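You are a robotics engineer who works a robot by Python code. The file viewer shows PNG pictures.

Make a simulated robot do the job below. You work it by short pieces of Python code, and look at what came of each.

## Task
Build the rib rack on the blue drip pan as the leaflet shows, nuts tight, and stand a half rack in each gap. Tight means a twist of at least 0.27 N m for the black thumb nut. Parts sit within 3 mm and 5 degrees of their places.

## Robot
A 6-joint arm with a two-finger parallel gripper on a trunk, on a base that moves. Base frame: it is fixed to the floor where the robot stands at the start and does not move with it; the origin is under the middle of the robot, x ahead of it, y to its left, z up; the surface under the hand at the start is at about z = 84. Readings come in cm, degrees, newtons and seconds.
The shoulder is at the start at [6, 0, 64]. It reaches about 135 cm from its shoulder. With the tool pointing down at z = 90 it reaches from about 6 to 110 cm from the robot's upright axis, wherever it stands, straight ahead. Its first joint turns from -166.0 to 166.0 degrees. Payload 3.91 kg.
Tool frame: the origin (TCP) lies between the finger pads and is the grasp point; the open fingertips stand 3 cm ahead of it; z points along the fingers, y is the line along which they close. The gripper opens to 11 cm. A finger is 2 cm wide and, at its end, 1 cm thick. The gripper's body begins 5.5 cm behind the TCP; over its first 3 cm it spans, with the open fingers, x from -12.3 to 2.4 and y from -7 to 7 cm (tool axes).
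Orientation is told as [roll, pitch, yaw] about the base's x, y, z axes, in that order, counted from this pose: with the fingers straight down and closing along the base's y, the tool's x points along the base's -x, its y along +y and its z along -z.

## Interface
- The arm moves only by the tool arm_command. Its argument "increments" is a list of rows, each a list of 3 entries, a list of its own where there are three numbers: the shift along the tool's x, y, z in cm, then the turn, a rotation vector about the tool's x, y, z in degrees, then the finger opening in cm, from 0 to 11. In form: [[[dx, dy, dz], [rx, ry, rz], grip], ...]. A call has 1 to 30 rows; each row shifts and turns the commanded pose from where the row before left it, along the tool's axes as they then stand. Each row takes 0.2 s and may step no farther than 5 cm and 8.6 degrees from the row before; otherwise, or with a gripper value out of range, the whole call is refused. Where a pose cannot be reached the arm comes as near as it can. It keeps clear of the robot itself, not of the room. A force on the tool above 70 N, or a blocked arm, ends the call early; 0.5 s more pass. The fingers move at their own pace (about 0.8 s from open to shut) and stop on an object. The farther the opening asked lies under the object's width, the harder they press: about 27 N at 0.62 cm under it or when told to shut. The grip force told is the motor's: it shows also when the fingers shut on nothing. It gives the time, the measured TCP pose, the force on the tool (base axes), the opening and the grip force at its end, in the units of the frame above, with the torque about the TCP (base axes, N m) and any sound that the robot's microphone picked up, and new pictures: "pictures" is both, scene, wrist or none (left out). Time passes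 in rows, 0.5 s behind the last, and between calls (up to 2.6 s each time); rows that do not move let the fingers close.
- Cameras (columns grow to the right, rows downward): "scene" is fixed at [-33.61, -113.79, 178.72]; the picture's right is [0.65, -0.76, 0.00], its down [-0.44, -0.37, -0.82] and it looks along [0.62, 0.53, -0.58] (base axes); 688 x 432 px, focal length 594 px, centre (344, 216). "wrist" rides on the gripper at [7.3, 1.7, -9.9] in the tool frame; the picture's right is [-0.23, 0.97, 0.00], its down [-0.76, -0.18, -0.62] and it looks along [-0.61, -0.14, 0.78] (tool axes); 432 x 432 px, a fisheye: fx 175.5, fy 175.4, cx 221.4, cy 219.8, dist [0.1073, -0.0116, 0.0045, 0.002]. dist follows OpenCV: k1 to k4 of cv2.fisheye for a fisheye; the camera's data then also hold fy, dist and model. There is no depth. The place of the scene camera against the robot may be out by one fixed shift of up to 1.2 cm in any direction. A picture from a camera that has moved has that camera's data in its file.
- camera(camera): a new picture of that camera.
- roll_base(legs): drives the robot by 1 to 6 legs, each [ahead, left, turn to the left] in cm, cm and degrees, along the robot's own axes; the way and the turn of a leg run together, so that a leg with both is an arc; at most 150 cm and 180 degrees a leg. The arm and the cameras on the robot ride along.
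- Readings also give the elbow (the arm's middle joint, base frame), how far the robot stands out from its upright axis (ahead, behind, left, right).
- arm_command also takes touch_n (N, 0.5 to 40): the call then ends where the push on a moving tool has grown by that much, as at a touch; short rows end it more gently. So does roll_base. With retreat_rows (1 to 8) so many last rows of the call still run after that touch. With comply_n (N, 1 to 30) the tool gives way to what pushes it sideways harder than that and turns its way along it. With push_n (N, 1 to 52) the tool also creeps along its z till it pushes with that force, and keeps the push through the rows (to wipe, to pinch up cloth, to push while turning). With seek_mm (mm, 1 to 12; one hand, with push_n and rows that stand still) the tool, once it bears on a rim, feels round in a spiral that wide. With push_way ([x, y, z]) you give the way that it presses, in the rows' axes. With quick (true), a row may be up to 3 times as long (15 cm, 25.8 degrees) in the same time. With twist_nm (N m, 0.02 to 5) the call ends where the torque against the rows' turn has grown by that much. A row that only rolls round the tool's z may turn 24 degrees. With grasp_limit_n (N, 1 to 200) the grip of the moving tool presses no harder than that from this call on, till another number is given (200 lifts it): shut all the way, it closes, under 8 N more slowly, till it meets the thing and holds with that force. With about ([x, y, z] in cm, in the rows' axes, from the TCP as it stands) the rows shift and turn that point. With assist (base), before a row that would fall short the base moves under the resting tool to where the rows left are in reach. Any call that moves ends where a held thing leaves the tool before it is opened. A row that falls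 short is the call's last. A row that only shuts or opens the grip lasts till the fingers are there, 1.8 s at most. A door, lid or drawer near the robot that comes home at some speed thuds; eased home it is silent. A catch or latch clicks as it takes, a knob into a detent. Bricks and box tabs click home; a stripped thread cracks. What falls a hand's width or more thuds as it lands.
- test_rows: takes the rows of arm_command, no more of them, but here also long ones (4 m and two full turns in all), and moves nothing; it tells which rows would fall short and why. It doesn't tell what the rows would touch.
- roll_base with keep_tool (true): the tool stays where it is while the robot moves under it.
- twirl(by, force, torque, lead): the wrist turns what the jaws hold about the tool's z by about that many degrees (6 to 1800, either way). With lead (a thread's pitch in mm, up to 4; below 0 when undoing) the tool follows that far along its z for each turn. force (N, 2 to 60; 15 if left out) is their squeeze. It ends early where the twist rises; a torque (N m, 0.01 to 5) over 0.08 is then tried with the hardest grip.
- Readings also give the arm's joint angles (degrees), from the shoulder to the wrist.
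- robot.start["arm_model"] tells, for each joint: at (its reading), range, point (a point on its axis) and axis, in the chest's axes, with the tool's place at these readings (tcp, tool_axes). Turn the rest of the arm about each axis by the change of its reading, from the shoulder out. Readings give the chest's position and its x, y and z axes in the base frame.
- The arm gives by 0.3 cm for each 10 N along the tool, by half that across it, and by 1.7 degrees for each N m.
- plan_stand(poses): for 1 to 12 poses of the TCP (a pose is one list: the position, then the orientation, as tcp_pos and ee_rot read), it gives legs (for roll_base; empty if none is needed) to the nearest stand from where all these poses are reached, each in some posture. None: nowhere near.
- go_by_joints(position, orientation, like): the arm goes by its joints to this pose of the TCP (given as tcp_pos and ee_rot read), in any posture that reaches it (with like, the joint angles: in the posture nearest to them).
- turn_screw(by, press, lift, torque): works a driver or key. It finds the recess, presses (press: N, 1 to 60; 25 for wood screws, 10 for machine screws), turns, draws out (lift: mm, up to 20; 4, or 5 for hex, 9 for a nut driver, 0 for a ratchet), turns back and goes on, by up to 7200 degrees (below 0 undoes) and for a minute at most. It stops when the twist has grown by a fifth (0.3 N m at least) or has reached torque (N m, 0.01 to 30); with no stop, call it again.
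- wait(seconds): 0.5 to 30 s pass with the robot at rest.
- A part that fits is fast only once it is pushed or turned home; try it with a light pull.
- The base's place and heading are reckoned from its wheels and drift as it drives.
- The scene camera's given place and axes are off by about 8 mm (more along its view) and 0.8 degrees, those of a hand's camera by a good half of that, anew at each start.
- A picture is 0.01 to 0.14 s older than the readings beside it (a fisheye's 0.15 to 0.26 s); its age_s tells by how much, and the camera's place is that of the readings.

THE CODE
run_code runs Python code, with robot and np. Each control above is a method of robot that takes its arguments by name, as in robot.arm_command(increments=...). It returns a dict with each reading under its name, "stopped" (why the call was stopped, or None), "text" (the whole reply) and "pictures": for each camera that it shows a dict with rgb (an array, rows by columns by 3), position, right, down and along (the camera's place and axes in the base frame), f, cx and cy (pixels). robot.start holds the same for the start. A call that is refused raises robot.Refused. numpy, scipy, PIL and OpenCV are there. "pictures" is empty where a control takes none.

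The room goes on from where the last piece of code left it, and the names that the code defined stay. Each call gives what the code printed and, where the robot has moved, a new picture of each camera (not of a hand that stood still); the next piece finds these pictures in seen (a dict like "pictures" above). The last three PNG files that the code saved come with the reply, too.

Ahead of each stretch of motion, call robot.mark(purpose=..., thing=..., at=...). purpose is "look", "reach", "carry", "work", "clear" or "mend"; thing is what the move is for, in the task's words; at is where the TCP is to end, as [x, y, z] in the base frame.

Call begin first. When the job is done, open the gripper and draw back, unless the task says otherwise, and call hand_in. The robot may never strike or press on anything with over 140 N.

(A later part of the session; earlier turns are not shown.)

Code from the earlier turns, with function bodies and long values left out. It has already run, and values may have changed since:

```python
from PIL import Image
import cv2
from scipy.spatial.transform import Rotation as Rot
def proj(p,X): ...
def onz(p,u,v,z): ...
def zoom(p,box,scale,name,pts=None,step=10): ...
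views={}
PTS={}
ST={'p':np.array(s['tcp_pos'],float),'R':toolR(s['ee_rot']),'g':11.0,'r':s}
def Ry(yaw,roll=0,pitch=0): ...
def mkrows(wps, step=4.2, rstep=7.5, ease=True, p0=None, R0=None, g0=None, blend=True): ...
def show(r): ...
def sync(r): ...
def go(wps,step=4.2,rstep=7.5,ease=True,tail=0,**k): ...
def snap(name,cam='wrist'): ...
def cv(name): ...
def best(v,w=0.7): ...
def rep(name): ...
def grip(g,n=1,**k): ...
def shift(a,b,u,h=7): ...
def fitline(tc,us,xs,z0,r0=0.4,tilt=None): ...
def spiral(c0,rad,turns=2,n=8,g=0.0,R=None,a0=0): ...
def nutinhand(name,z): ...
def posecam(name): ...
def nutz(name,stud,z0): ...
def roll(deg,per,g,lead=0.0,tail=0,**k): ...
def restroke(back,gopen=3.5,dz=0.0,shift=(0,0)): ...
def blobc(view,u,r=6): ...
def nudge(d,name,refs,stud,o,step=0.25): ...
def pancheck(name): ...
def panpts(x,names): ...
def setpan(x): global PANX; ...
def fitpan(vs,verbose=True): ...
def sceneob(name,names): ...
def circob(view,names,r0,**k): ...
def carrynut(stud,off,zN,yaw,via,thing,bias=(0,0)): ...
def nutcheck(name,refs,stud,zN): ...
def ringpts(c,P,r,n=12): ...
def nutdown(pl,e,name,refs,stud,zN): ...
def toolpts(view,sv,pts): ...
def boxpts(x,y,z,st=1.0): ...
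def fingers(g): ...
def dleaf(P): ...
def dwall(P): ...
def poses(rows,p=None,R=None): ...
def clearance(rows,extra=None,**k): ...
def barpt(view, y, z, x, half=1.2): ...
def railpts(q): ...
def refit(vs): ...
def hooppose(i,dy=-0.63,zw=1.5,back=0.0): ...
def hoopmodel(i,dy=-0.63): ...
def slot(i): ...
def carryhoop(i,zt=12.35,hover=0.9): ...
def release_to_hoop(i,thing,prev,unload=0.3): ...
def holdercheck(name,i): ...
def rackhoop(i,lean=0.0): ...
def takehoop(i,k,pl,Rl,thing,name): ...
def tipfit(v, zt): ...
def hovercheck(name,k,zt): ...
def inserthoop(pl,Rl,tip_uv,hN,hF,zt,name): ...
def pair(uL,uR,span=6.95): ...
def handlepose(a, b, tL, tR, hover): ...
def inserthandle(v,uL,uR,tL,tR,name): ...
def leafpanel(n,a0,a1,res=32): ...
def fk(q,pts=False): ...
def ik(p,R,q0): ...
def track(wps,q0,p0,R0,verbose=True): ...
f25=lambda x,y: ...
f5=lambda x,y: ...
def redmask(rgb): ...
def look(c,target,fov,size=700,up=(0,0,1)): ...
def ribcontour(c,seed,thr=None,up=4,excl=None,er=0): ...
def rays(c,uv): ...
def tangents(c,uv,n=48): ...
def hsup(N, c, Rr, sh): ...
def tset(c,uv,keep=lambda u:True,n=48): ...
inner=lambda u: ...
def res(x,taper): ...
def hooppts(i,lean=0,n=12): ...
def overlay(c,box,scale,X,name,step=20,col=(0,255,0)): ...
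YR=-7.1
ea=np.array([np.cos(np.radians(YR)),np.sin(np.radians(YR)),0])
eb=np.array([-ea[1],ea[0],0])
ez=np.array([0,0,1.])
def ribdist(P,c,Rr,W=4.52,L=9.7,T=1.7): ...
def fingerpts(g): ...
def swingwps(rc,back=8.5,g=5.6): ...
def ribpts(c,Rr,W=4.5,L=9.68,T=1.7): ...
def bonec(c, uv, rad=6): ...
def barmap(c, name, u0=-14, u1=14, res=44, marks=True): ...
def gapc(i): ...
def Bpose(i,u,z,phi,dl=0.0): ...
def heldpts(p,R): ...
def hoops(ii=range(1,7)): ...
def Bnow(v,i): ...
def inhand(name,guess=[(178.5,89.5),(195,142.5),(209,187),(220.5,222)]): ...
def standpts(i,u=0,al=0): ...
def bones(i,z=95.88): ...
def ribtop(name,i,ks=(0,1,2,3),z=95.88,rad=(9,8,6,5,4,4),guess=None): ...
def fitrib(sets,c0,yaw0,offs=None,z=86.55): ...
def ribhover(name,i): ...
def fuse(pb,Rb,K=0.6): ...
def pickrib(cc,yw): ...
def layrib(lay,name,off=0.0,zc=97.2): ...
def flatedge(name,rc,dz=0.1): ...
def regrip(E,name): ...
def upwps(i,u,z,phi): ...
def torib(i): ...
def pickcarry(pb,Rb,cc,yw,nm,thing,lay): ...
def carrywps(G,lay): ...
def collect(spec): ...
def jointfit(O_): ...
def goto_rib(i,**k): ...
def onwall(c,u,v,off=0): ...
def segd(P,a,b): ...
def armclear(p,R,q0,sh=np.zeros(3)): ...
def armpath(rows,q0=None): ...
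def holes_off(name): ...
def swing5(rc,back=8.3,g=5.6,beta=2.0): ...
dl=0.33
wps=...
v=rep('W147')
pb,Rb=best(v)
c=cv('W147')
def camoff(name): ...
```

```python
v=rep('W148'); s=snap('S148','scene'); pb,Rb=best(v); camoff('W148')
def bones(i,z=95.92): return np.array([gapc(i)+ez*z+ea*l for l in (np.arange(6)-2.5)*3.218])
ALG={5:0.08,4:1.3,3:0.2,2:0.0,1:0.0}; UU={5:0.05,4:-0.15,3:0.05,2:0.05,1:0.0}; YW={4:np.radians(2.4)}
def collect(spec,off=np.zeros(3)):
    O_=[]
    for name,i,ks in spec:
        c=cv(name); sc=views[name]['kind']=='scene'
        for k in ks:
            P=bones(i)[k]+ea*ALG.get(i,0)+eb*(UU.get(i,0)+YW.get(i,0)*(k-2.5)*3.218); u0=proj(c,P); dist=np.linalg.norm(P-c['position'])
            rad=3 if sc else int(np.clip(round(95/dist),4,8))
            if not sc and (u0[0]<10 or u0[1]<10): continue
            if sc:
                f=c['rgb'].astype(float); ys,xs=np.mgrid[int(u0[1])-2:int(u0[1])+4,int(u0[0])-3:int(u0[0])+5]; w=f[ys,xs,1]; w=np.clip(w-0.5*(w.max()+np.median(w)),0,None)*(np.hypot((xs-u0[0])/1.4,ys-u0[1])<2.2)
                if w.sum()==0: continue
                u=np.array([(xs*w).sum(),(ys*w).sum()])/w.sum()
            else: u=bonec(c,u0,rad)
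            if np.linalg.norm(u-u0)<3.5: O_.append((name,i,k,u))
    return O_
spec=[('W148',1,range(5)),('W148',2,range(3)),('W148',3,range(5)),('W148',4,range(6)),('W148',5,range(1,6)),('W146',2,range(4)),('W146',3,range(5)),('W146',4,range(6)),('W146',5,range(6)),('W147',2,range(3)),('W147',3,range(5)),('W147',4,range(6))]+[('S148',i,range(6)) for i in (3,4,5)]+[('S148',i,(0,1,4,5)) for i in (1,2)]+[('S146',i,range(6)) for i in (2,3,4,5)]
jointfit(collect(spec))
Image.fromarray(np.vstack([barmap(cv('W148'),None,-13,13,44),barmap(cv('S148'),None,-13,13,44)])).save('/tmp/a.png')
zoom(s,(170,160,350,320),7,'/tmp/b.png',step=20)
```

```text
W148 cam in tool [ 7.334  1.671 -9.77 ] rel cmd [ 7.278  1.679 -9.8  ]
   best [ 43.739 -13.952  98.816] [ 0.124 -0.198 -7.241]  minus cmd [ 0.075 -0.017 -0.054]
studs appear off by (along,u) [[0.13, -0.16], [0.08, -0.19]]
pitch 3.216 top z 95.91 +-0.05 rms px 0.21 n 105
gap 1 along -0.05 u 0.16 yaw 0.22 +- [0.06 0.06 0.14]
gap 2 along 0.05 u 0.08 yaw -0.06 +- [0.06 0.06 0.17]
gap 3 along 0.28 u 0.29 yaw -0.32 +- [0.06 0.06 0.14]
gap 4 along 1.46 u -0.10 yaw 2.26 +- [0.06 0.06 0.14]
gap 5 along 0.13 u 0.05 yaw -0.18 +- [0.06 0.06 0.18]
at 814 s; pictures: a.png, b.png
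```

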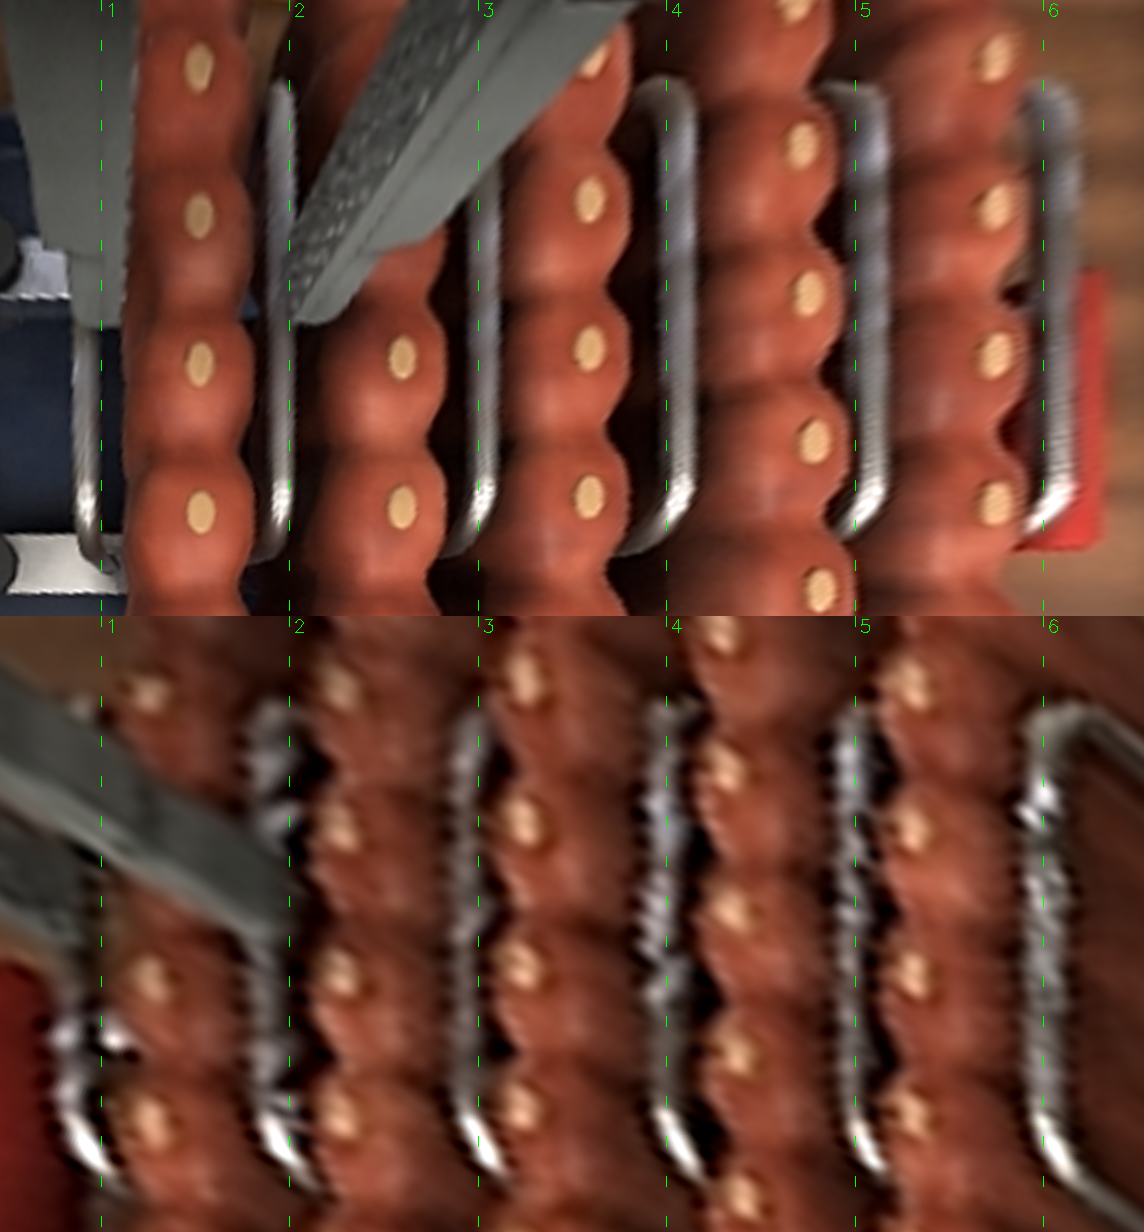

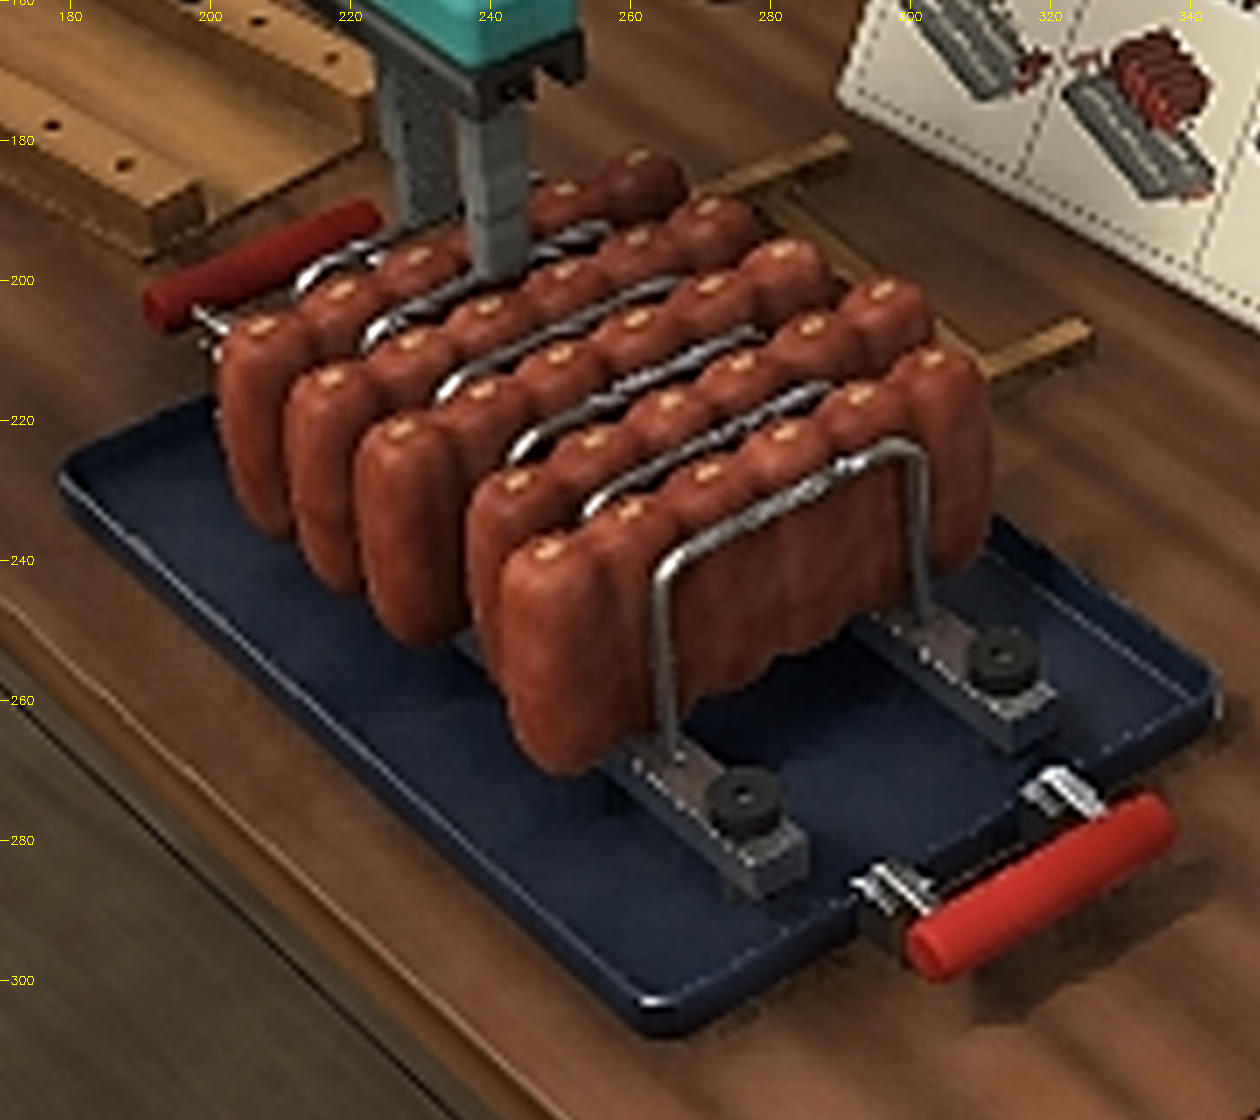

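```python
ST['p']=pb.copy()
robot.mark(purpose='work',thing='hoops 1 and 2',at=(pb+[0,0,-0.3]).tolist())
r=go([(pb+eb*0.33,None,3.6),(pb+eb*0.33+[0,0,-0.7],None,3.6)],0.12,ease=False,touch_n=2.5,tail=1)
```

```text
t 815.8 tcp [43.75, -13.62, 98.79] rot [0.1, -0.2, -7.3] F [-1.0, 0.3, 1.5] T [-0.07, 0.06, 0.02] gap 3.58 gf 0.6 stop stopped in row 6: the force on the tool changed by as much as was asked; the commanded pose now lies on the row's line, as far along as the tool got
   > joints allow a turn about the tool's z of: [180.0, -160.0]
   > stops so far: 1
   > stopped in row 6: the force on the tool changed by as much as was asked; the commanded pose now lies on the row's line, as far along as the tool got
at 816 s; pictures: scene, wrist
```

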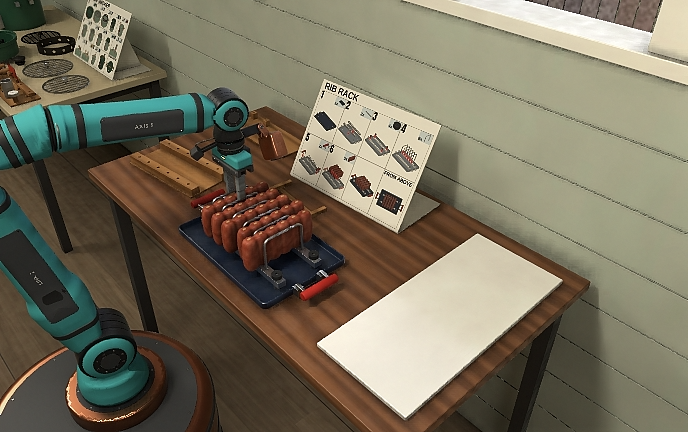

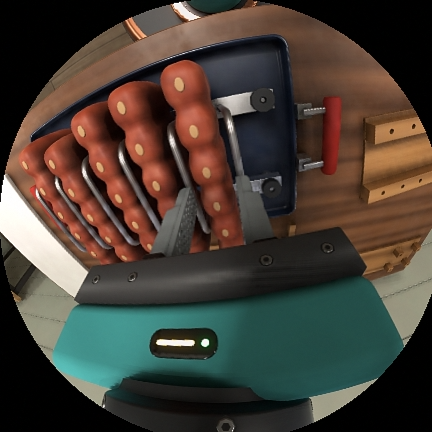

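```python
v=rep('W149'); pb,Rb=best(v); camoff('W149'); print('tcp u',(pb-gapc(1))@eb,'tips z',pb[2]-3)
barmap(cv('W149'),'/tmp/a.png',-2,14,64)
zoom(v,(140,130,280,250),7,'/tmp/b.png',step=20)
```

```text
W149 cam in tool [ 7.318  1.848 -9.892] rel cmd [ 7.318  1.848 -9.892]
   best [ 43.769 -13.519  98.774] [ 0.078 -0.235 -7.279]  minus cmd [ 0.019  0.101 -0.016]
studs appear off by (along,u) [[0.13, 0.03], [0.11, -0.03]]
tcp u 0.3237094339523621 tips z 95.77448869159858
at 816 s; pictures: a.png, b.png
```

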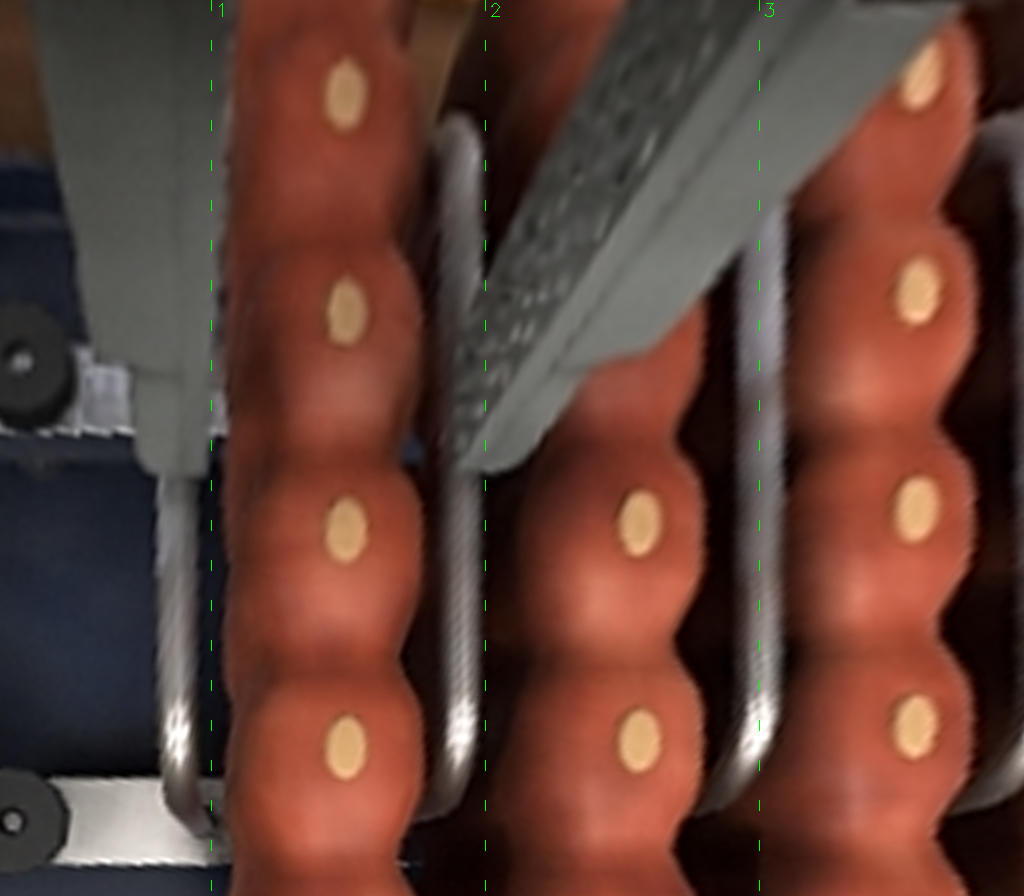

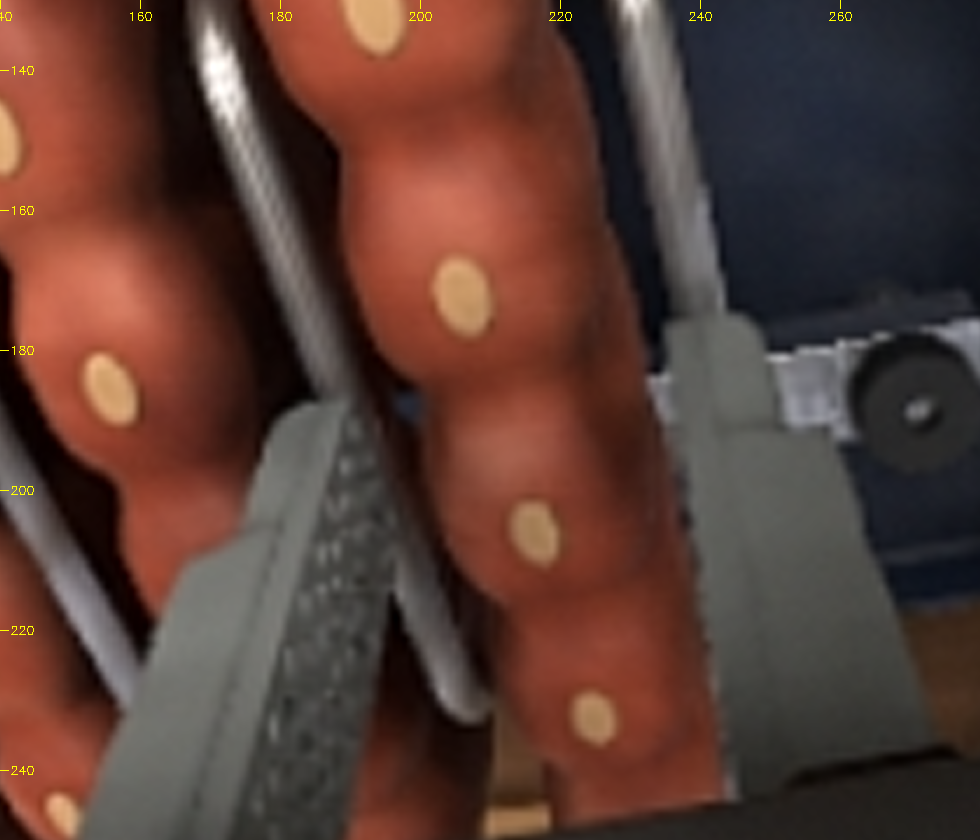

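```python
rows=[[[0,0,0],[0,0,0],3.6]]*2+[[[0,-0.07,0],[0,0,0],3.6]]*6
r=robot.arm_command(increments=rows,push_n=3); show(r); sync(r)
```

```text
t 817.7 tcp [43.77, -13.79, 98.72] rot [0.1, -0.3, -7.3] F [-0.1, -0.1, 1.9] T [-0.06, 0.05, -0.02] gap 3.57 gf 0.0 stop None
   > joints allow a turn about the tool's z of: [180.0, -160.0]
   > stops so far: 1
at 818 s; pictures: scene, wrist
```

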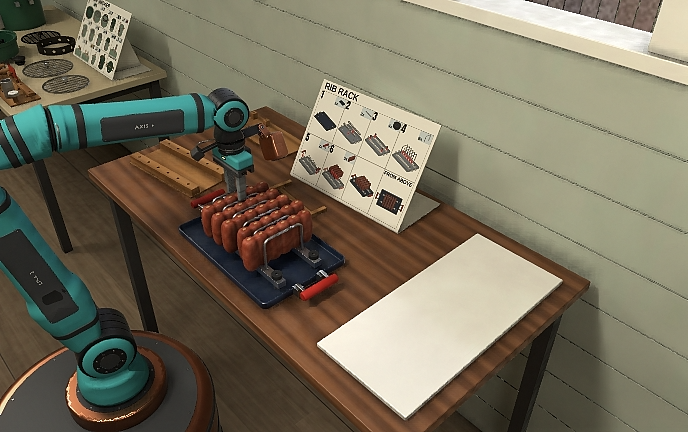

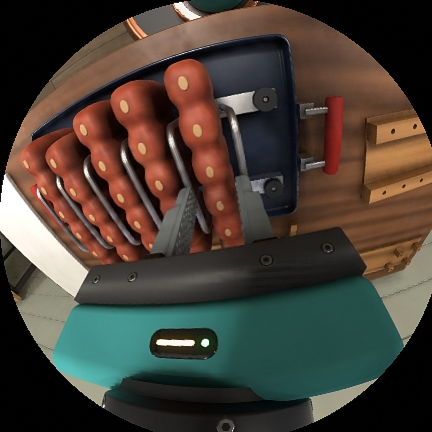

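```python
v=rep('W150'); pb,Rb=best(v); camoff('W150'); print('tcp u',(pb-gapc(1))@eb,'tips z',pb[2]-3)
barmap(cv('W150'),'/tmp/a.png',-2,14,64);
```

```text
W150 cam in tool [ 7.43   1.68  -9.946] rel cmd [ 7.43   1.68  -9.946]
   best [ 43.691 -13.797  98.738] [ 0.055 -0.292 -7.277]  minus cmd [-0.079 -0.007  0.018]
studs appear off by (along,u) [[0.06, -0.05], [0.04, -0.12]]
tcp u 0.0375978330208381 tips z 95.7380740923087
at 818 s; pictures: a.png
```

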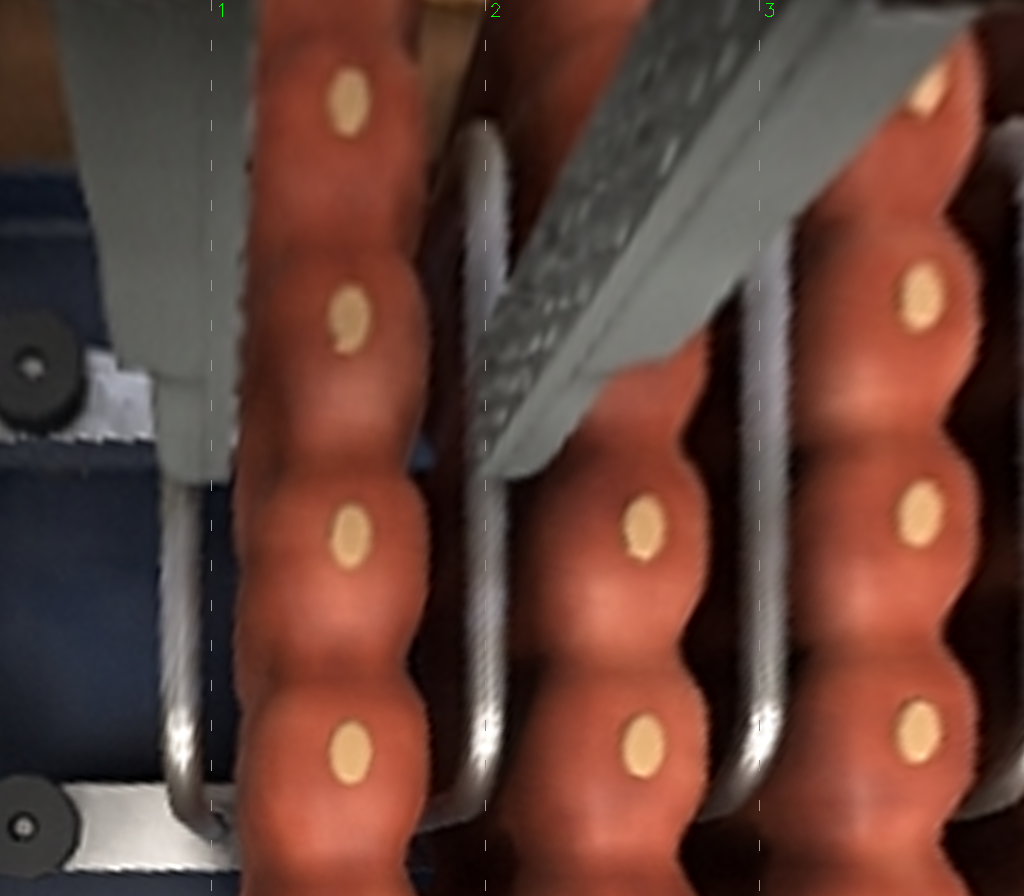

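```python
ST['p']=pb.copy(); Rn=Ry(YR,-5)
robot.mark(purpose='work',thing='hoop 1',at=(pb+eb*0.3).tolist())
r=go([(pb+[0,0,0.45],None,3.6),(pb+eb*0.7+[0,0,0.55],Rn,3.6),(pb+eb*0.7+[0,0,-0.4],Rn,3.6)],0.2,2.5,ease=False,touch_n=2.5,tail=1)
v=rep('W151'); pb,Rb=best(v); tipL_=pb+Rb@np.array([0,2.3,3]); print('left tip u',(tipL_-gapc(1))@eb,'z',tipL_[2])
if r['stopped'] and tipL_[2]<95.95:
    rows=[[[0,0,0],[0,0,0],3.6]]*2+[[[0,-0.075,0],[0,0,0],3.6]]*6
    r=robot.arm_command(increments=rows,push_n=2.5); show(r); sync(r)
```

```text
t 820.3 tcp [43.9, -13.35, 99.03] rot [-4.8, 0.3, -7.2] F [-0.6, -0.4, 0.4] T [0.06, 0.02, 0.0] gap 3.57 gf 0.0 stop stopped in row 10: the force on the tool changed by as much as was asked; the commanded pose now lies on the row's line, as far along as the tool got
   > joints allow a turn about the tool's z of: [180.0, -160.0]
   > stops so far: 1
   > stopped in row 10: the force on the tool changed by as much as was asked; the commanded pose now lies on the row's line, as far along as the tool got
W151 cam in tool [ 7.432  1.759 -9.823] rel cmd [ 7.432  1.759 -9.823]
   best [ 43.824 -13.312  98.96 ] [-4.824  0.3   -7.253]  minus cmd [-0.076  0.038 -0.07 ]
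left tip u 2.5752422407981137 z 95.77722518357879
t 822.3 tcp [43.83, -13.93, 98.99] rot [-4.8, 0.3, -7.3] F [-1.1, 0.7, 1.7] T [0.0, 0.02, 0.02] gap 3.57 gf 0.0 stop None
   > joints allow a turn about the tool's z of: [180.0, -160.0]
   > stops so far: 1
at 822 s; pictures: scene, wrist
```

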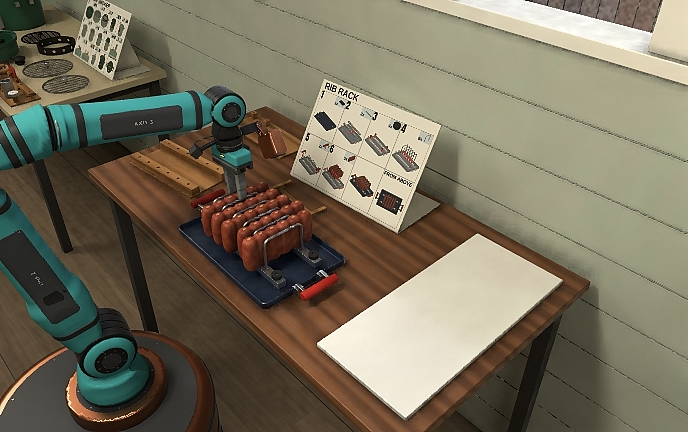

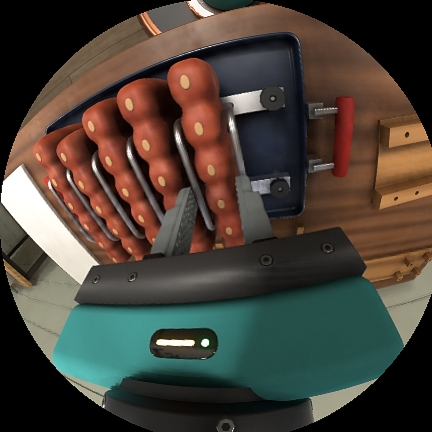

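```python
v=rep('W152'); pb,Rb=best(v); camoff('W152')
barmap(cv('W152'),'/tmp/a.png',-2,14,64);
```

```text
W152 cam in tool [ 7.324  1.887 -9.884] rel cmd [ 7.324  1.887 -9.884]
   best [ 43.845 -13.798  98.954] [-4.748  0.289 -7.316]  minus cmd [ 0.015  0.132 -0.036]
studs appear off by (along,u) [[0.15, -0.09], [0.11, -0.1]]
at 822 s; pictures: a.png
```

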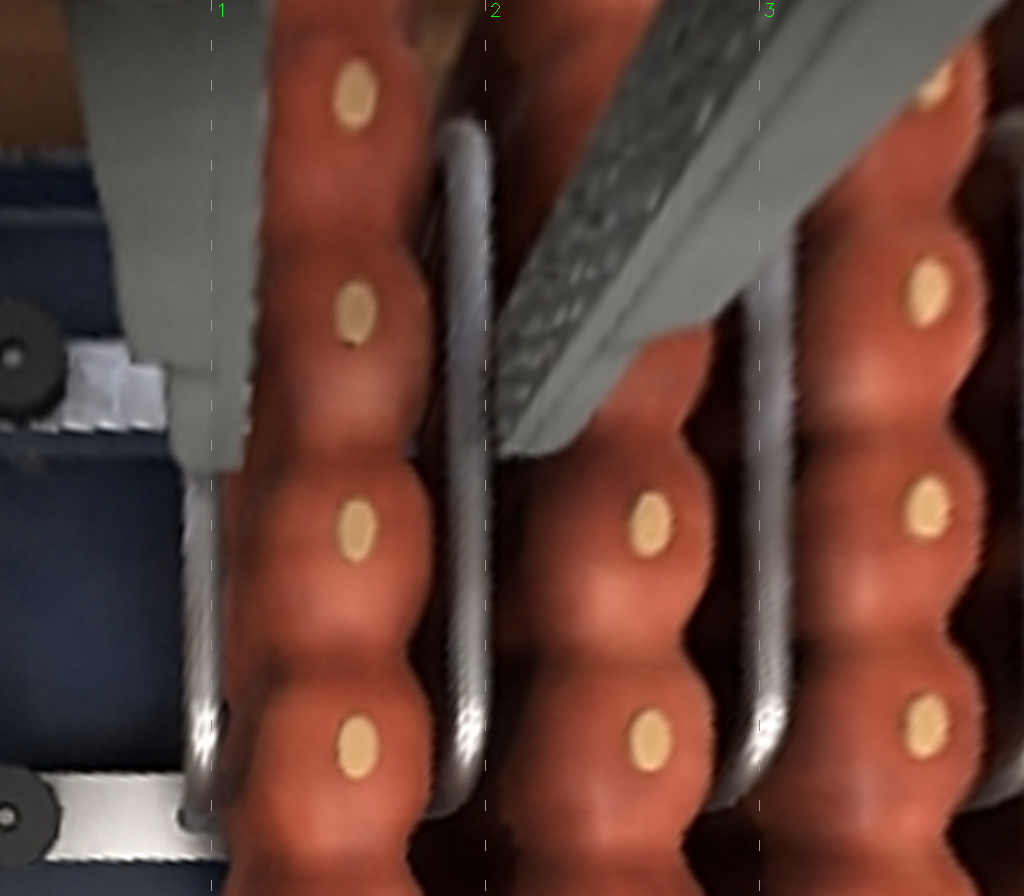

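```python
DR=np.array([0.09,-0.11,0]); fuse(pb,Rb,0.6); p0=ST['p']
P4=gapc(4)+DR+ea*12.9+eb*0.25
wps=[(p0+[0,0,1.8],Ry(YR,-3),3.6),(P4-ea*1.5+eb*1.5+ez*101.0,Ry(YR),1.6),(P4+ea*0.3+ez*99.0,Ry(YR),1.6),(P4+ez*93.2,Ry(YR),1.6)]
rows,_,_,_=mkrows(wps,2.2); clearance(rows); armpath(rows)
ribbox4=lambda P: min(ribdist(P,gapc(i)+DR+ez*91.4+ea*ALG[i],np.c_[ez,ea,eb]).min() for i in range(1,6))
print([float(round(ribbox4(p_+fingerpts(g_)@R_.T),1)) for p_,R_,g_ in poses(rows)])
```

```text
rows 13 min leaflet 8.5 (row 12) wall 21.5 lowest 90.2
arm axis to table edge 21.8, to ribs 18.2, max j6 84
[1.3, 1.8, 1.9, 1.9, 1.9, 2.0, 2.0, 2.1, 1.6, 1.4, 1.1, 1.0, 0.9]
at 822 s; pictures: none, as the robot has not moved
```

```python
robot.mark(purpose='mend',thing='half rack in gap 4',at=(P4-ea*2.2+ez*93.2).tolist())
r=go(wps[:2]+[(P4+ea*0.2+ez*98.5,Ry(YR),1.6)],2.2)
r=go([(P4+ez*93.2,Ry(YR),1.6)],0.5,ease=False,touch_n=4,tail=1)
```

```text
t 825.6 tcp [54.78, -28.02, 98.32] rot [-0.1, -0.2, -6.8] F [0.9, 0.7, -0.7] T [0.01, 0.01, 0.03] gap 1.56 gf 0.0 stop None
   > joints allow a turn about the tool's z of: [190.0, -150.0]
   > stops so far: 1
   err [ 0.063 -0.018 -0.18 ] [-0.123 -0.186  0.3  ] joints [29.3, -3.8, 0.0, 103.2, 0.0, 80.2, -22.4]
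t 828.4 tcp [54.59, -27.93, 93.21] rot [-0.1, -0.2, -6.8] F [-1.0, -1.0, -0.3] T [-0.02, -0.01, -0.02] gap 1.56 gf 0.0 stop None
   > joints allow a turn about the tool's z of: [190.0, -150.0]
   > stops so far: 1
   err [0.072 0.047 0.01 ] [-0.123 -0.186  0.3  ] joints [29.3, -3.3, 0.0, 108.2, 0.0, 74.7, -22.4]
at 828 s; pictures: scene, wrist
```

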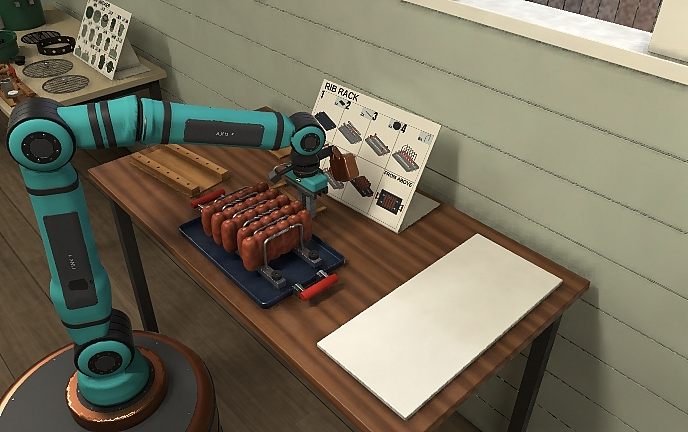

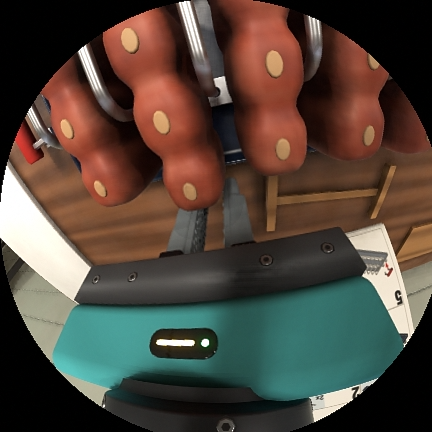

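```python
v=rep('W153'); pb,Rb=best(v); print('tcp s %.2f u %.2f'%((pb-gapc(4))@ea,(pb-gapc(4))@eb))
def ribs_now(name,gs,ks=range(6)):
    c=cv(name); out={}; allu=[]
    for i in gs:
        P=[];U=[];L=[]
        for k in ks:
            l=(k-2.5)*3.218; P0=bones(i)[k]+DR+ea*ALG[i]+eb*(UU.get(i,0)+YW.get(i,0)*l); u0=proj(c,P0); dist=np.linalg.norm(P0-c['position'])
            if not(12<u0[0]<420 and 12<u0[1]<(258-(u0[0]-80)*0.14)-6 and np.hypot(u0[0]-221,u0[1]-220)<215): continue
            rad=int(np.clip(round(95/dist),4,12)); f=c['rgb'].astype(float); m=cv2.GaussianBlur(f[...,1]*(f[...,0]>1.08*f[...,1])*(f[...,0]<1.6*f[...,1]),(0,0),1.5)
            ys,xs=np.mgrid[int(u0[1])-rad:int(u0[1])+rad+1,int(u0[0])-rad:int(u0[0])+rad+1]; ys=np.clip(ys,0,431); xs=np.clip(xs,0,431); j=np.unravel_index(np.argmax(m[ys,xs]),ys.shape)
            if m[ys,xs][j]<50: continue
            try: u=bonec(c,np.array([xs[j],ys[j]],float),rad)
            except Exception: continue
            X=onz(c,*u,95.92)-gapc(i); P.append([X@ea-l,X@eb]); L.append(l); allu.append(u)
        if len(L)>=2:
            P=np.array(P); L=np.array(L); k_=np.polyfit(L,P[:,1],1); out[i]=(np.median(P[:,0]),k_[1],k_[0]); print('gap',i,'along %.2f u %.2f yaw %.2f'%(out[i][0],k_[1],np.degrees(k_[0])),'each along',np.round(P[:,0],2))
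    zoom(c,(0,0,432,290),3,'/tmp/a.png',pts=allu,step=50); return out
ALG.update({1:-0.08,2:0.02,3:0.25,4:1.43,5:0.1}); UU.update({1:0.16,2:0.08,3:0.28,4:-0.1,5:0.05}); YW={4:np.radians(2.26)}
o=ribs_now('W153',(1,2,3,4,5))
```

```text
W153 cam in tool [ 7.404  1.724 -9.789] rel cmd [ 7.382  1.758 -9.77 ]
   best [ 54.537 -27.907  93.121] [-0.108 -0.232 -6.796]  minus cmd [ 0.019  0.07  -0.079]
tcp s 13.01 u 0.22
gap 3 along 0.35 u 0.10 yaw -0.44 each along [0.36 0.33]
gap 4 along 1.53 u -0.20 yaw 2.06 each along [1.58 1.53 1.47]
gap 5 along 0.21 u 0.02 yaw -0.10 each along [0.25 0.18]
at 828 s; pictures: a.png
```

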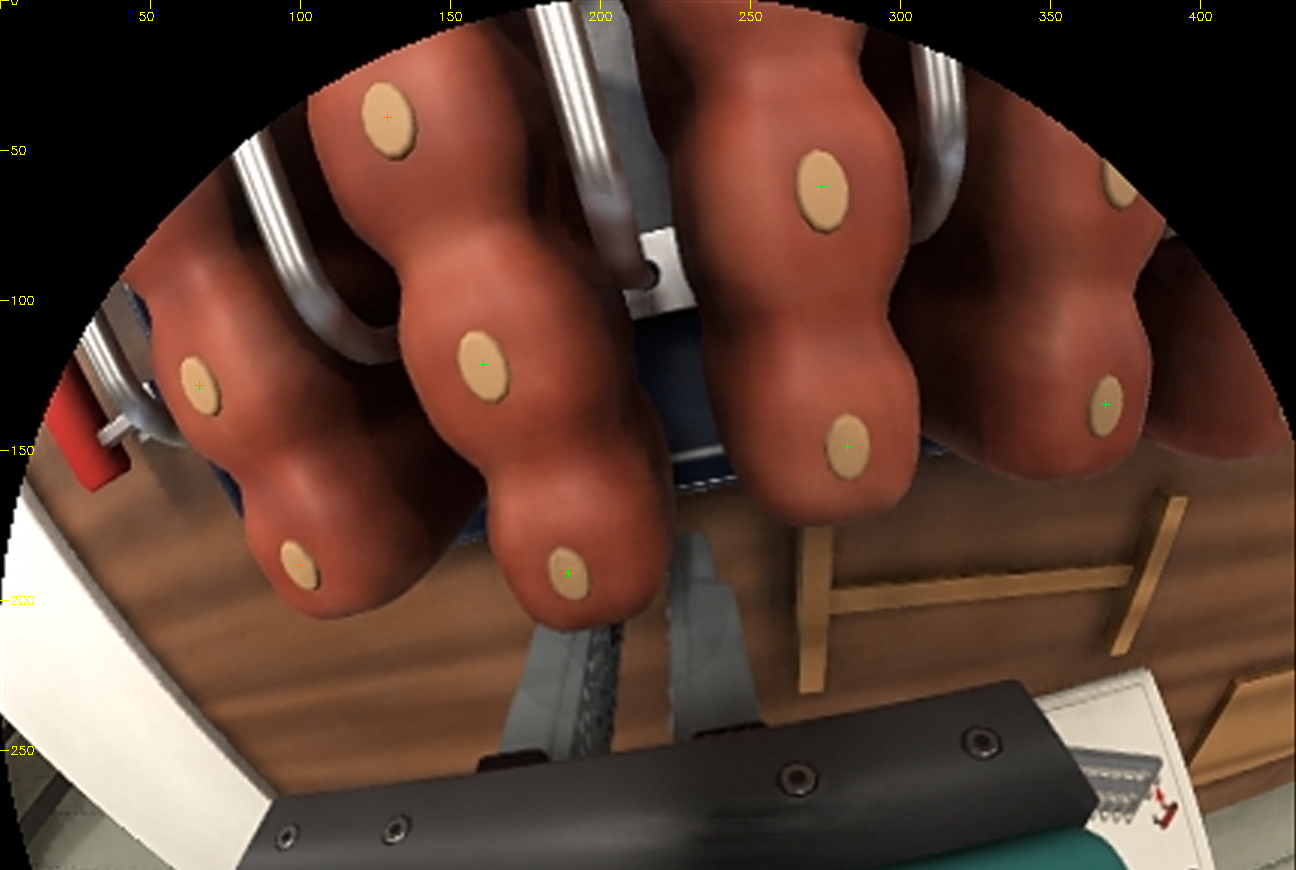

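```python
ST['p']=pb.copy()
r=go([(gapc(4)+ea*12.2+eb*0.15+ez*93.15,None,1.6),(gapc(4)+ea*11.05-eb*0.05+ez*93.15,None,1.6)],0.15,ease=False,touch_n=9,tail=2)
```

```text
t 831.7 tcp [52.59, -27.93, 93.29] rot [-0.1, -0.2, -6.8] F [1.7, 0.4, 1.3] T [0.02, 0.04, -0.01] gap 1.56 gf 0.3 stop None
   > mean force: [2.1, -0.86, 0.69]
   > joints allow a turn about the tool's z of: [190.0, -150.0]
   > stops so far: 1
   err [0.035 0.006 0.14 ] [-0.123 -0.186  0.3  ] joints [30.4, -5.0, 0.0, 109.8, 0.0, 74.9, -23.5]
at 832 s; pictures: scene, wrist
```

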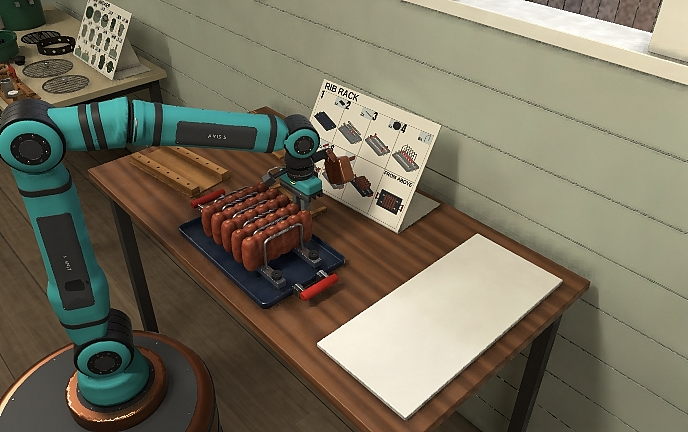

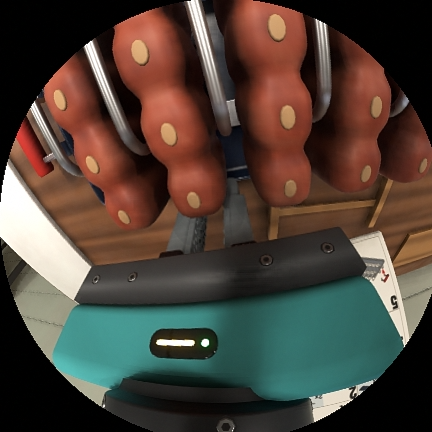

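```python
v=rep('W154'); pb,Rb=best(v); print('tcp s %.2f u %.2f'%((pb-gapc(4))@ea,(pb-gapc(4))@eb))
ALG[4]=0.3; YW[4]=np.radians(1.2); o=ribs_now('W154',(2,3,4,5))
```

```text
W154 cam in tool [ 7.153  1.734 -9.918] rel cmd [  7.163   1.724 -10.03 ]
   best [ 52.705 -27.929  93.289] [-0.143 -0.186 -6.838]  minus cmd [0.15  0.008 0.139]
tcp s 11.20 u -0.02
gap 2 along 0.39 u 0.01 yaw -0.34 each along [0.38 0.4 ]
gap 3 along 0.60 u 0.18 yaw -0.47 each along [0.57 0.6  0.62]
gap 4 along 0.32 u -0.26 yaw 0.39 each along [0.3  0.32 0.32]
gap 5 along 0.45 u -0.06 yaw -0.26 each along [0.43 0.45 0.45]
at 832 s; pictures: a.png
```

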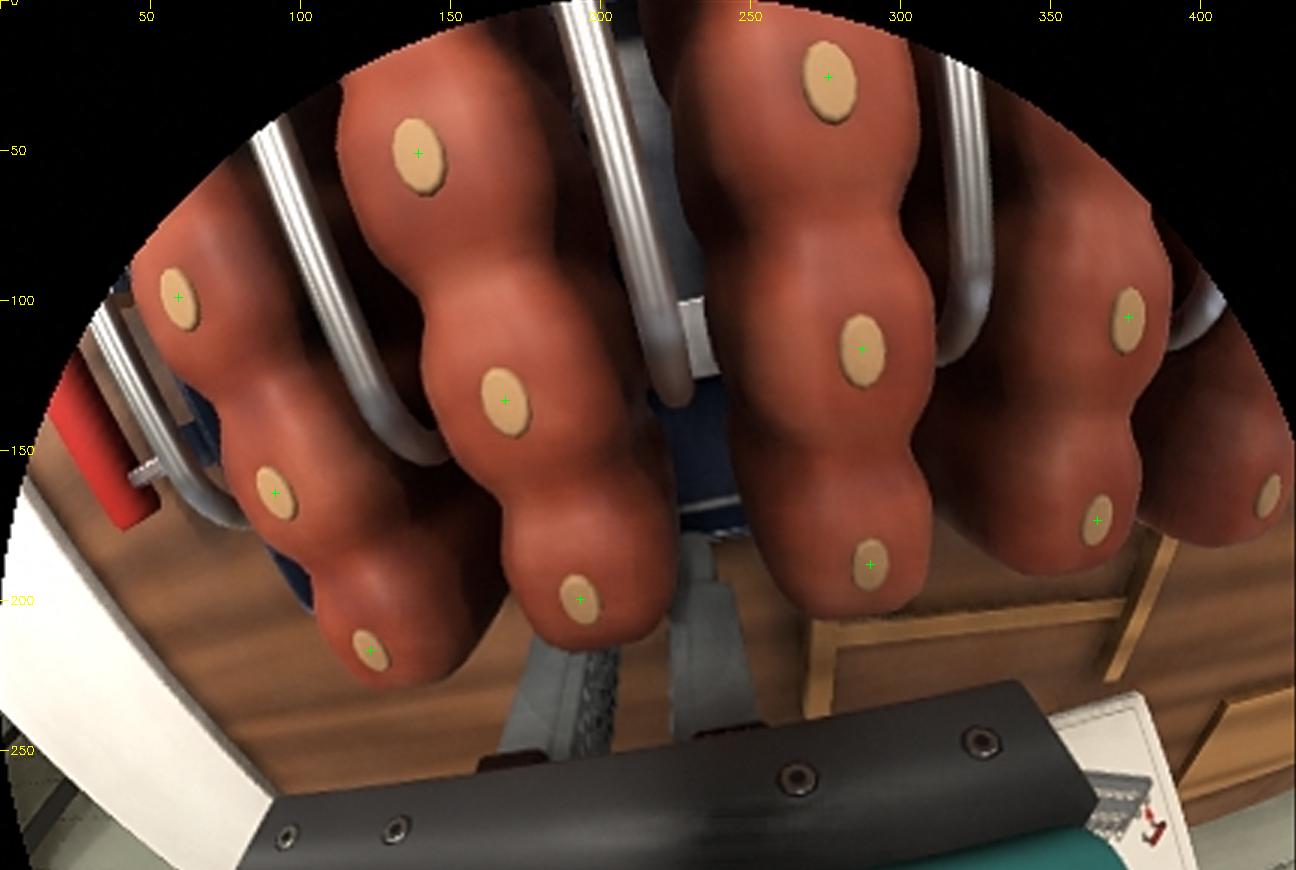

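```python
p0=ST['p']; z=p0[2]
robot.mark(purpose='mend',thing='half rack in gap 3',at=(gapc(3)+ea*11.1+ez*z).tolist())
r=go([(p0+ea*1.1,None,1.6),(gapc(3)+ea*12.2+eb*0.2+ez*z,None,1.6)],1.2)
r=go([(gapc(3)+ea*11.45+eb*0.15+ez*z,None,1.6),(gapc(3)+ea*11.15-eb*0.15+ez*z,None,1.6)],0.12,ease=False,touch_n=9,tail=2)
```

```text
t 833.6 tcp [54.21, -23.49, 93.22] rot [-0.2, -0.2, -6.8] F [0.4, -1.0, -1.3] T [0.03, 0.01, 0.04] gap 1.56 gf 0.0 stop None
   > joints allow a turn about the tool's z of: [190.0, -150.0]
   > stops so far: 1
   err [-0.114  0.099  0.07 ] [-0.223 -0.174  0.3  ] joints [25.3, -5.6, 0.0, 110.4, -0.1, 74.8, -18.4]
t 836.1 tcp [53.13, -23.59, 93.2] rot [-0.1, -0.2, -6.9] F [1.1, 0.1, 0.0] T [-0.02, 0.06, 0.02] gap 1.57 gf 0.4 stop None
   > mean force: [1.64, 0.38, 0.9]
   > joints allow a turn about the tool's z of: [190.0, -150.0]
   > stops so far: 1
   err [-0.109  0.217  0.05 ] [-0.124 -0.186  0.2  ] joints [25.9, -6.3, 0.0, 111.0, 0.0, 74.9, -19.0]
at 836 s; pictures: scene, wrist
```

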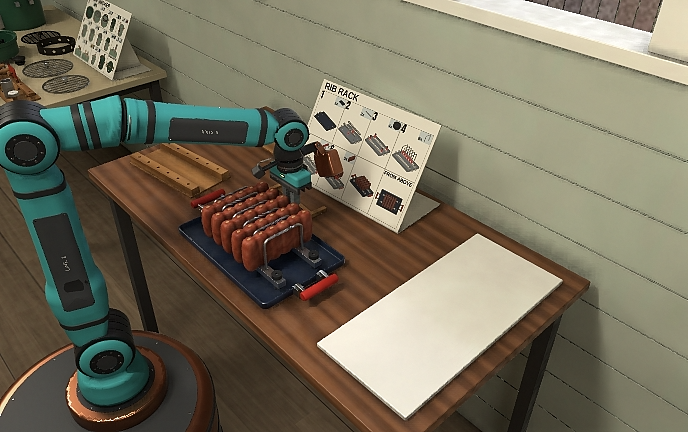

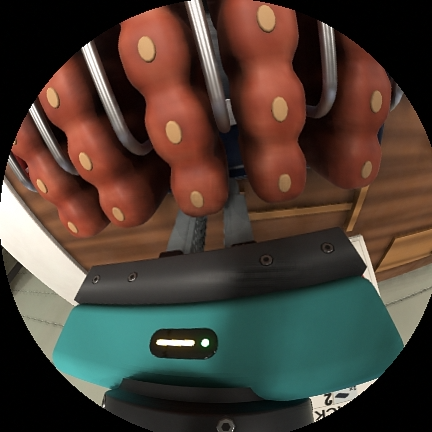

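```python
v=rep('W155'); pb,Rb=best(v); print('tcp s %.2f u %.2f'%((pb-gapc(3))@ea,(pb-gapc(3))@eb))
ALG.update({4:0.0,3:0.05}); UU.update({4:-0.15,3:0.2}); YW={}; o=ribs_now('W155',(1,2,3,4,5))
```

```text
W155 cam in tool [ 7.241  1.751 -9.948] rel cmd [ 7.416  1.945 -9.97 ]
   best [ 53.193 -23.561  93.222] [-0.099 -0.225 -6.894]  minus cmd [-0.046  0.246  0.072]
tcp s 11.07 u 0.09
gap 1 along 0.01 u 0.04 yaw 0.00 each along [0.   0.01]
gap 2 along 0.09 u -0.04 yaw 0.07 each along [-0.02  0.09  0.09]
gap 3 along 0.15 u 0.18 yaw -0.56 each along [0.16 0.15 0.13]
gap 4 along 0.01 u -0.21 yaw 0.40 each along [ 0.01  0.02 -0.  ]
gap 5 along 0.15 u 0.01 yaw -0.14 each along [0.15 0.15]
at 836 s; pictures: a.png
```

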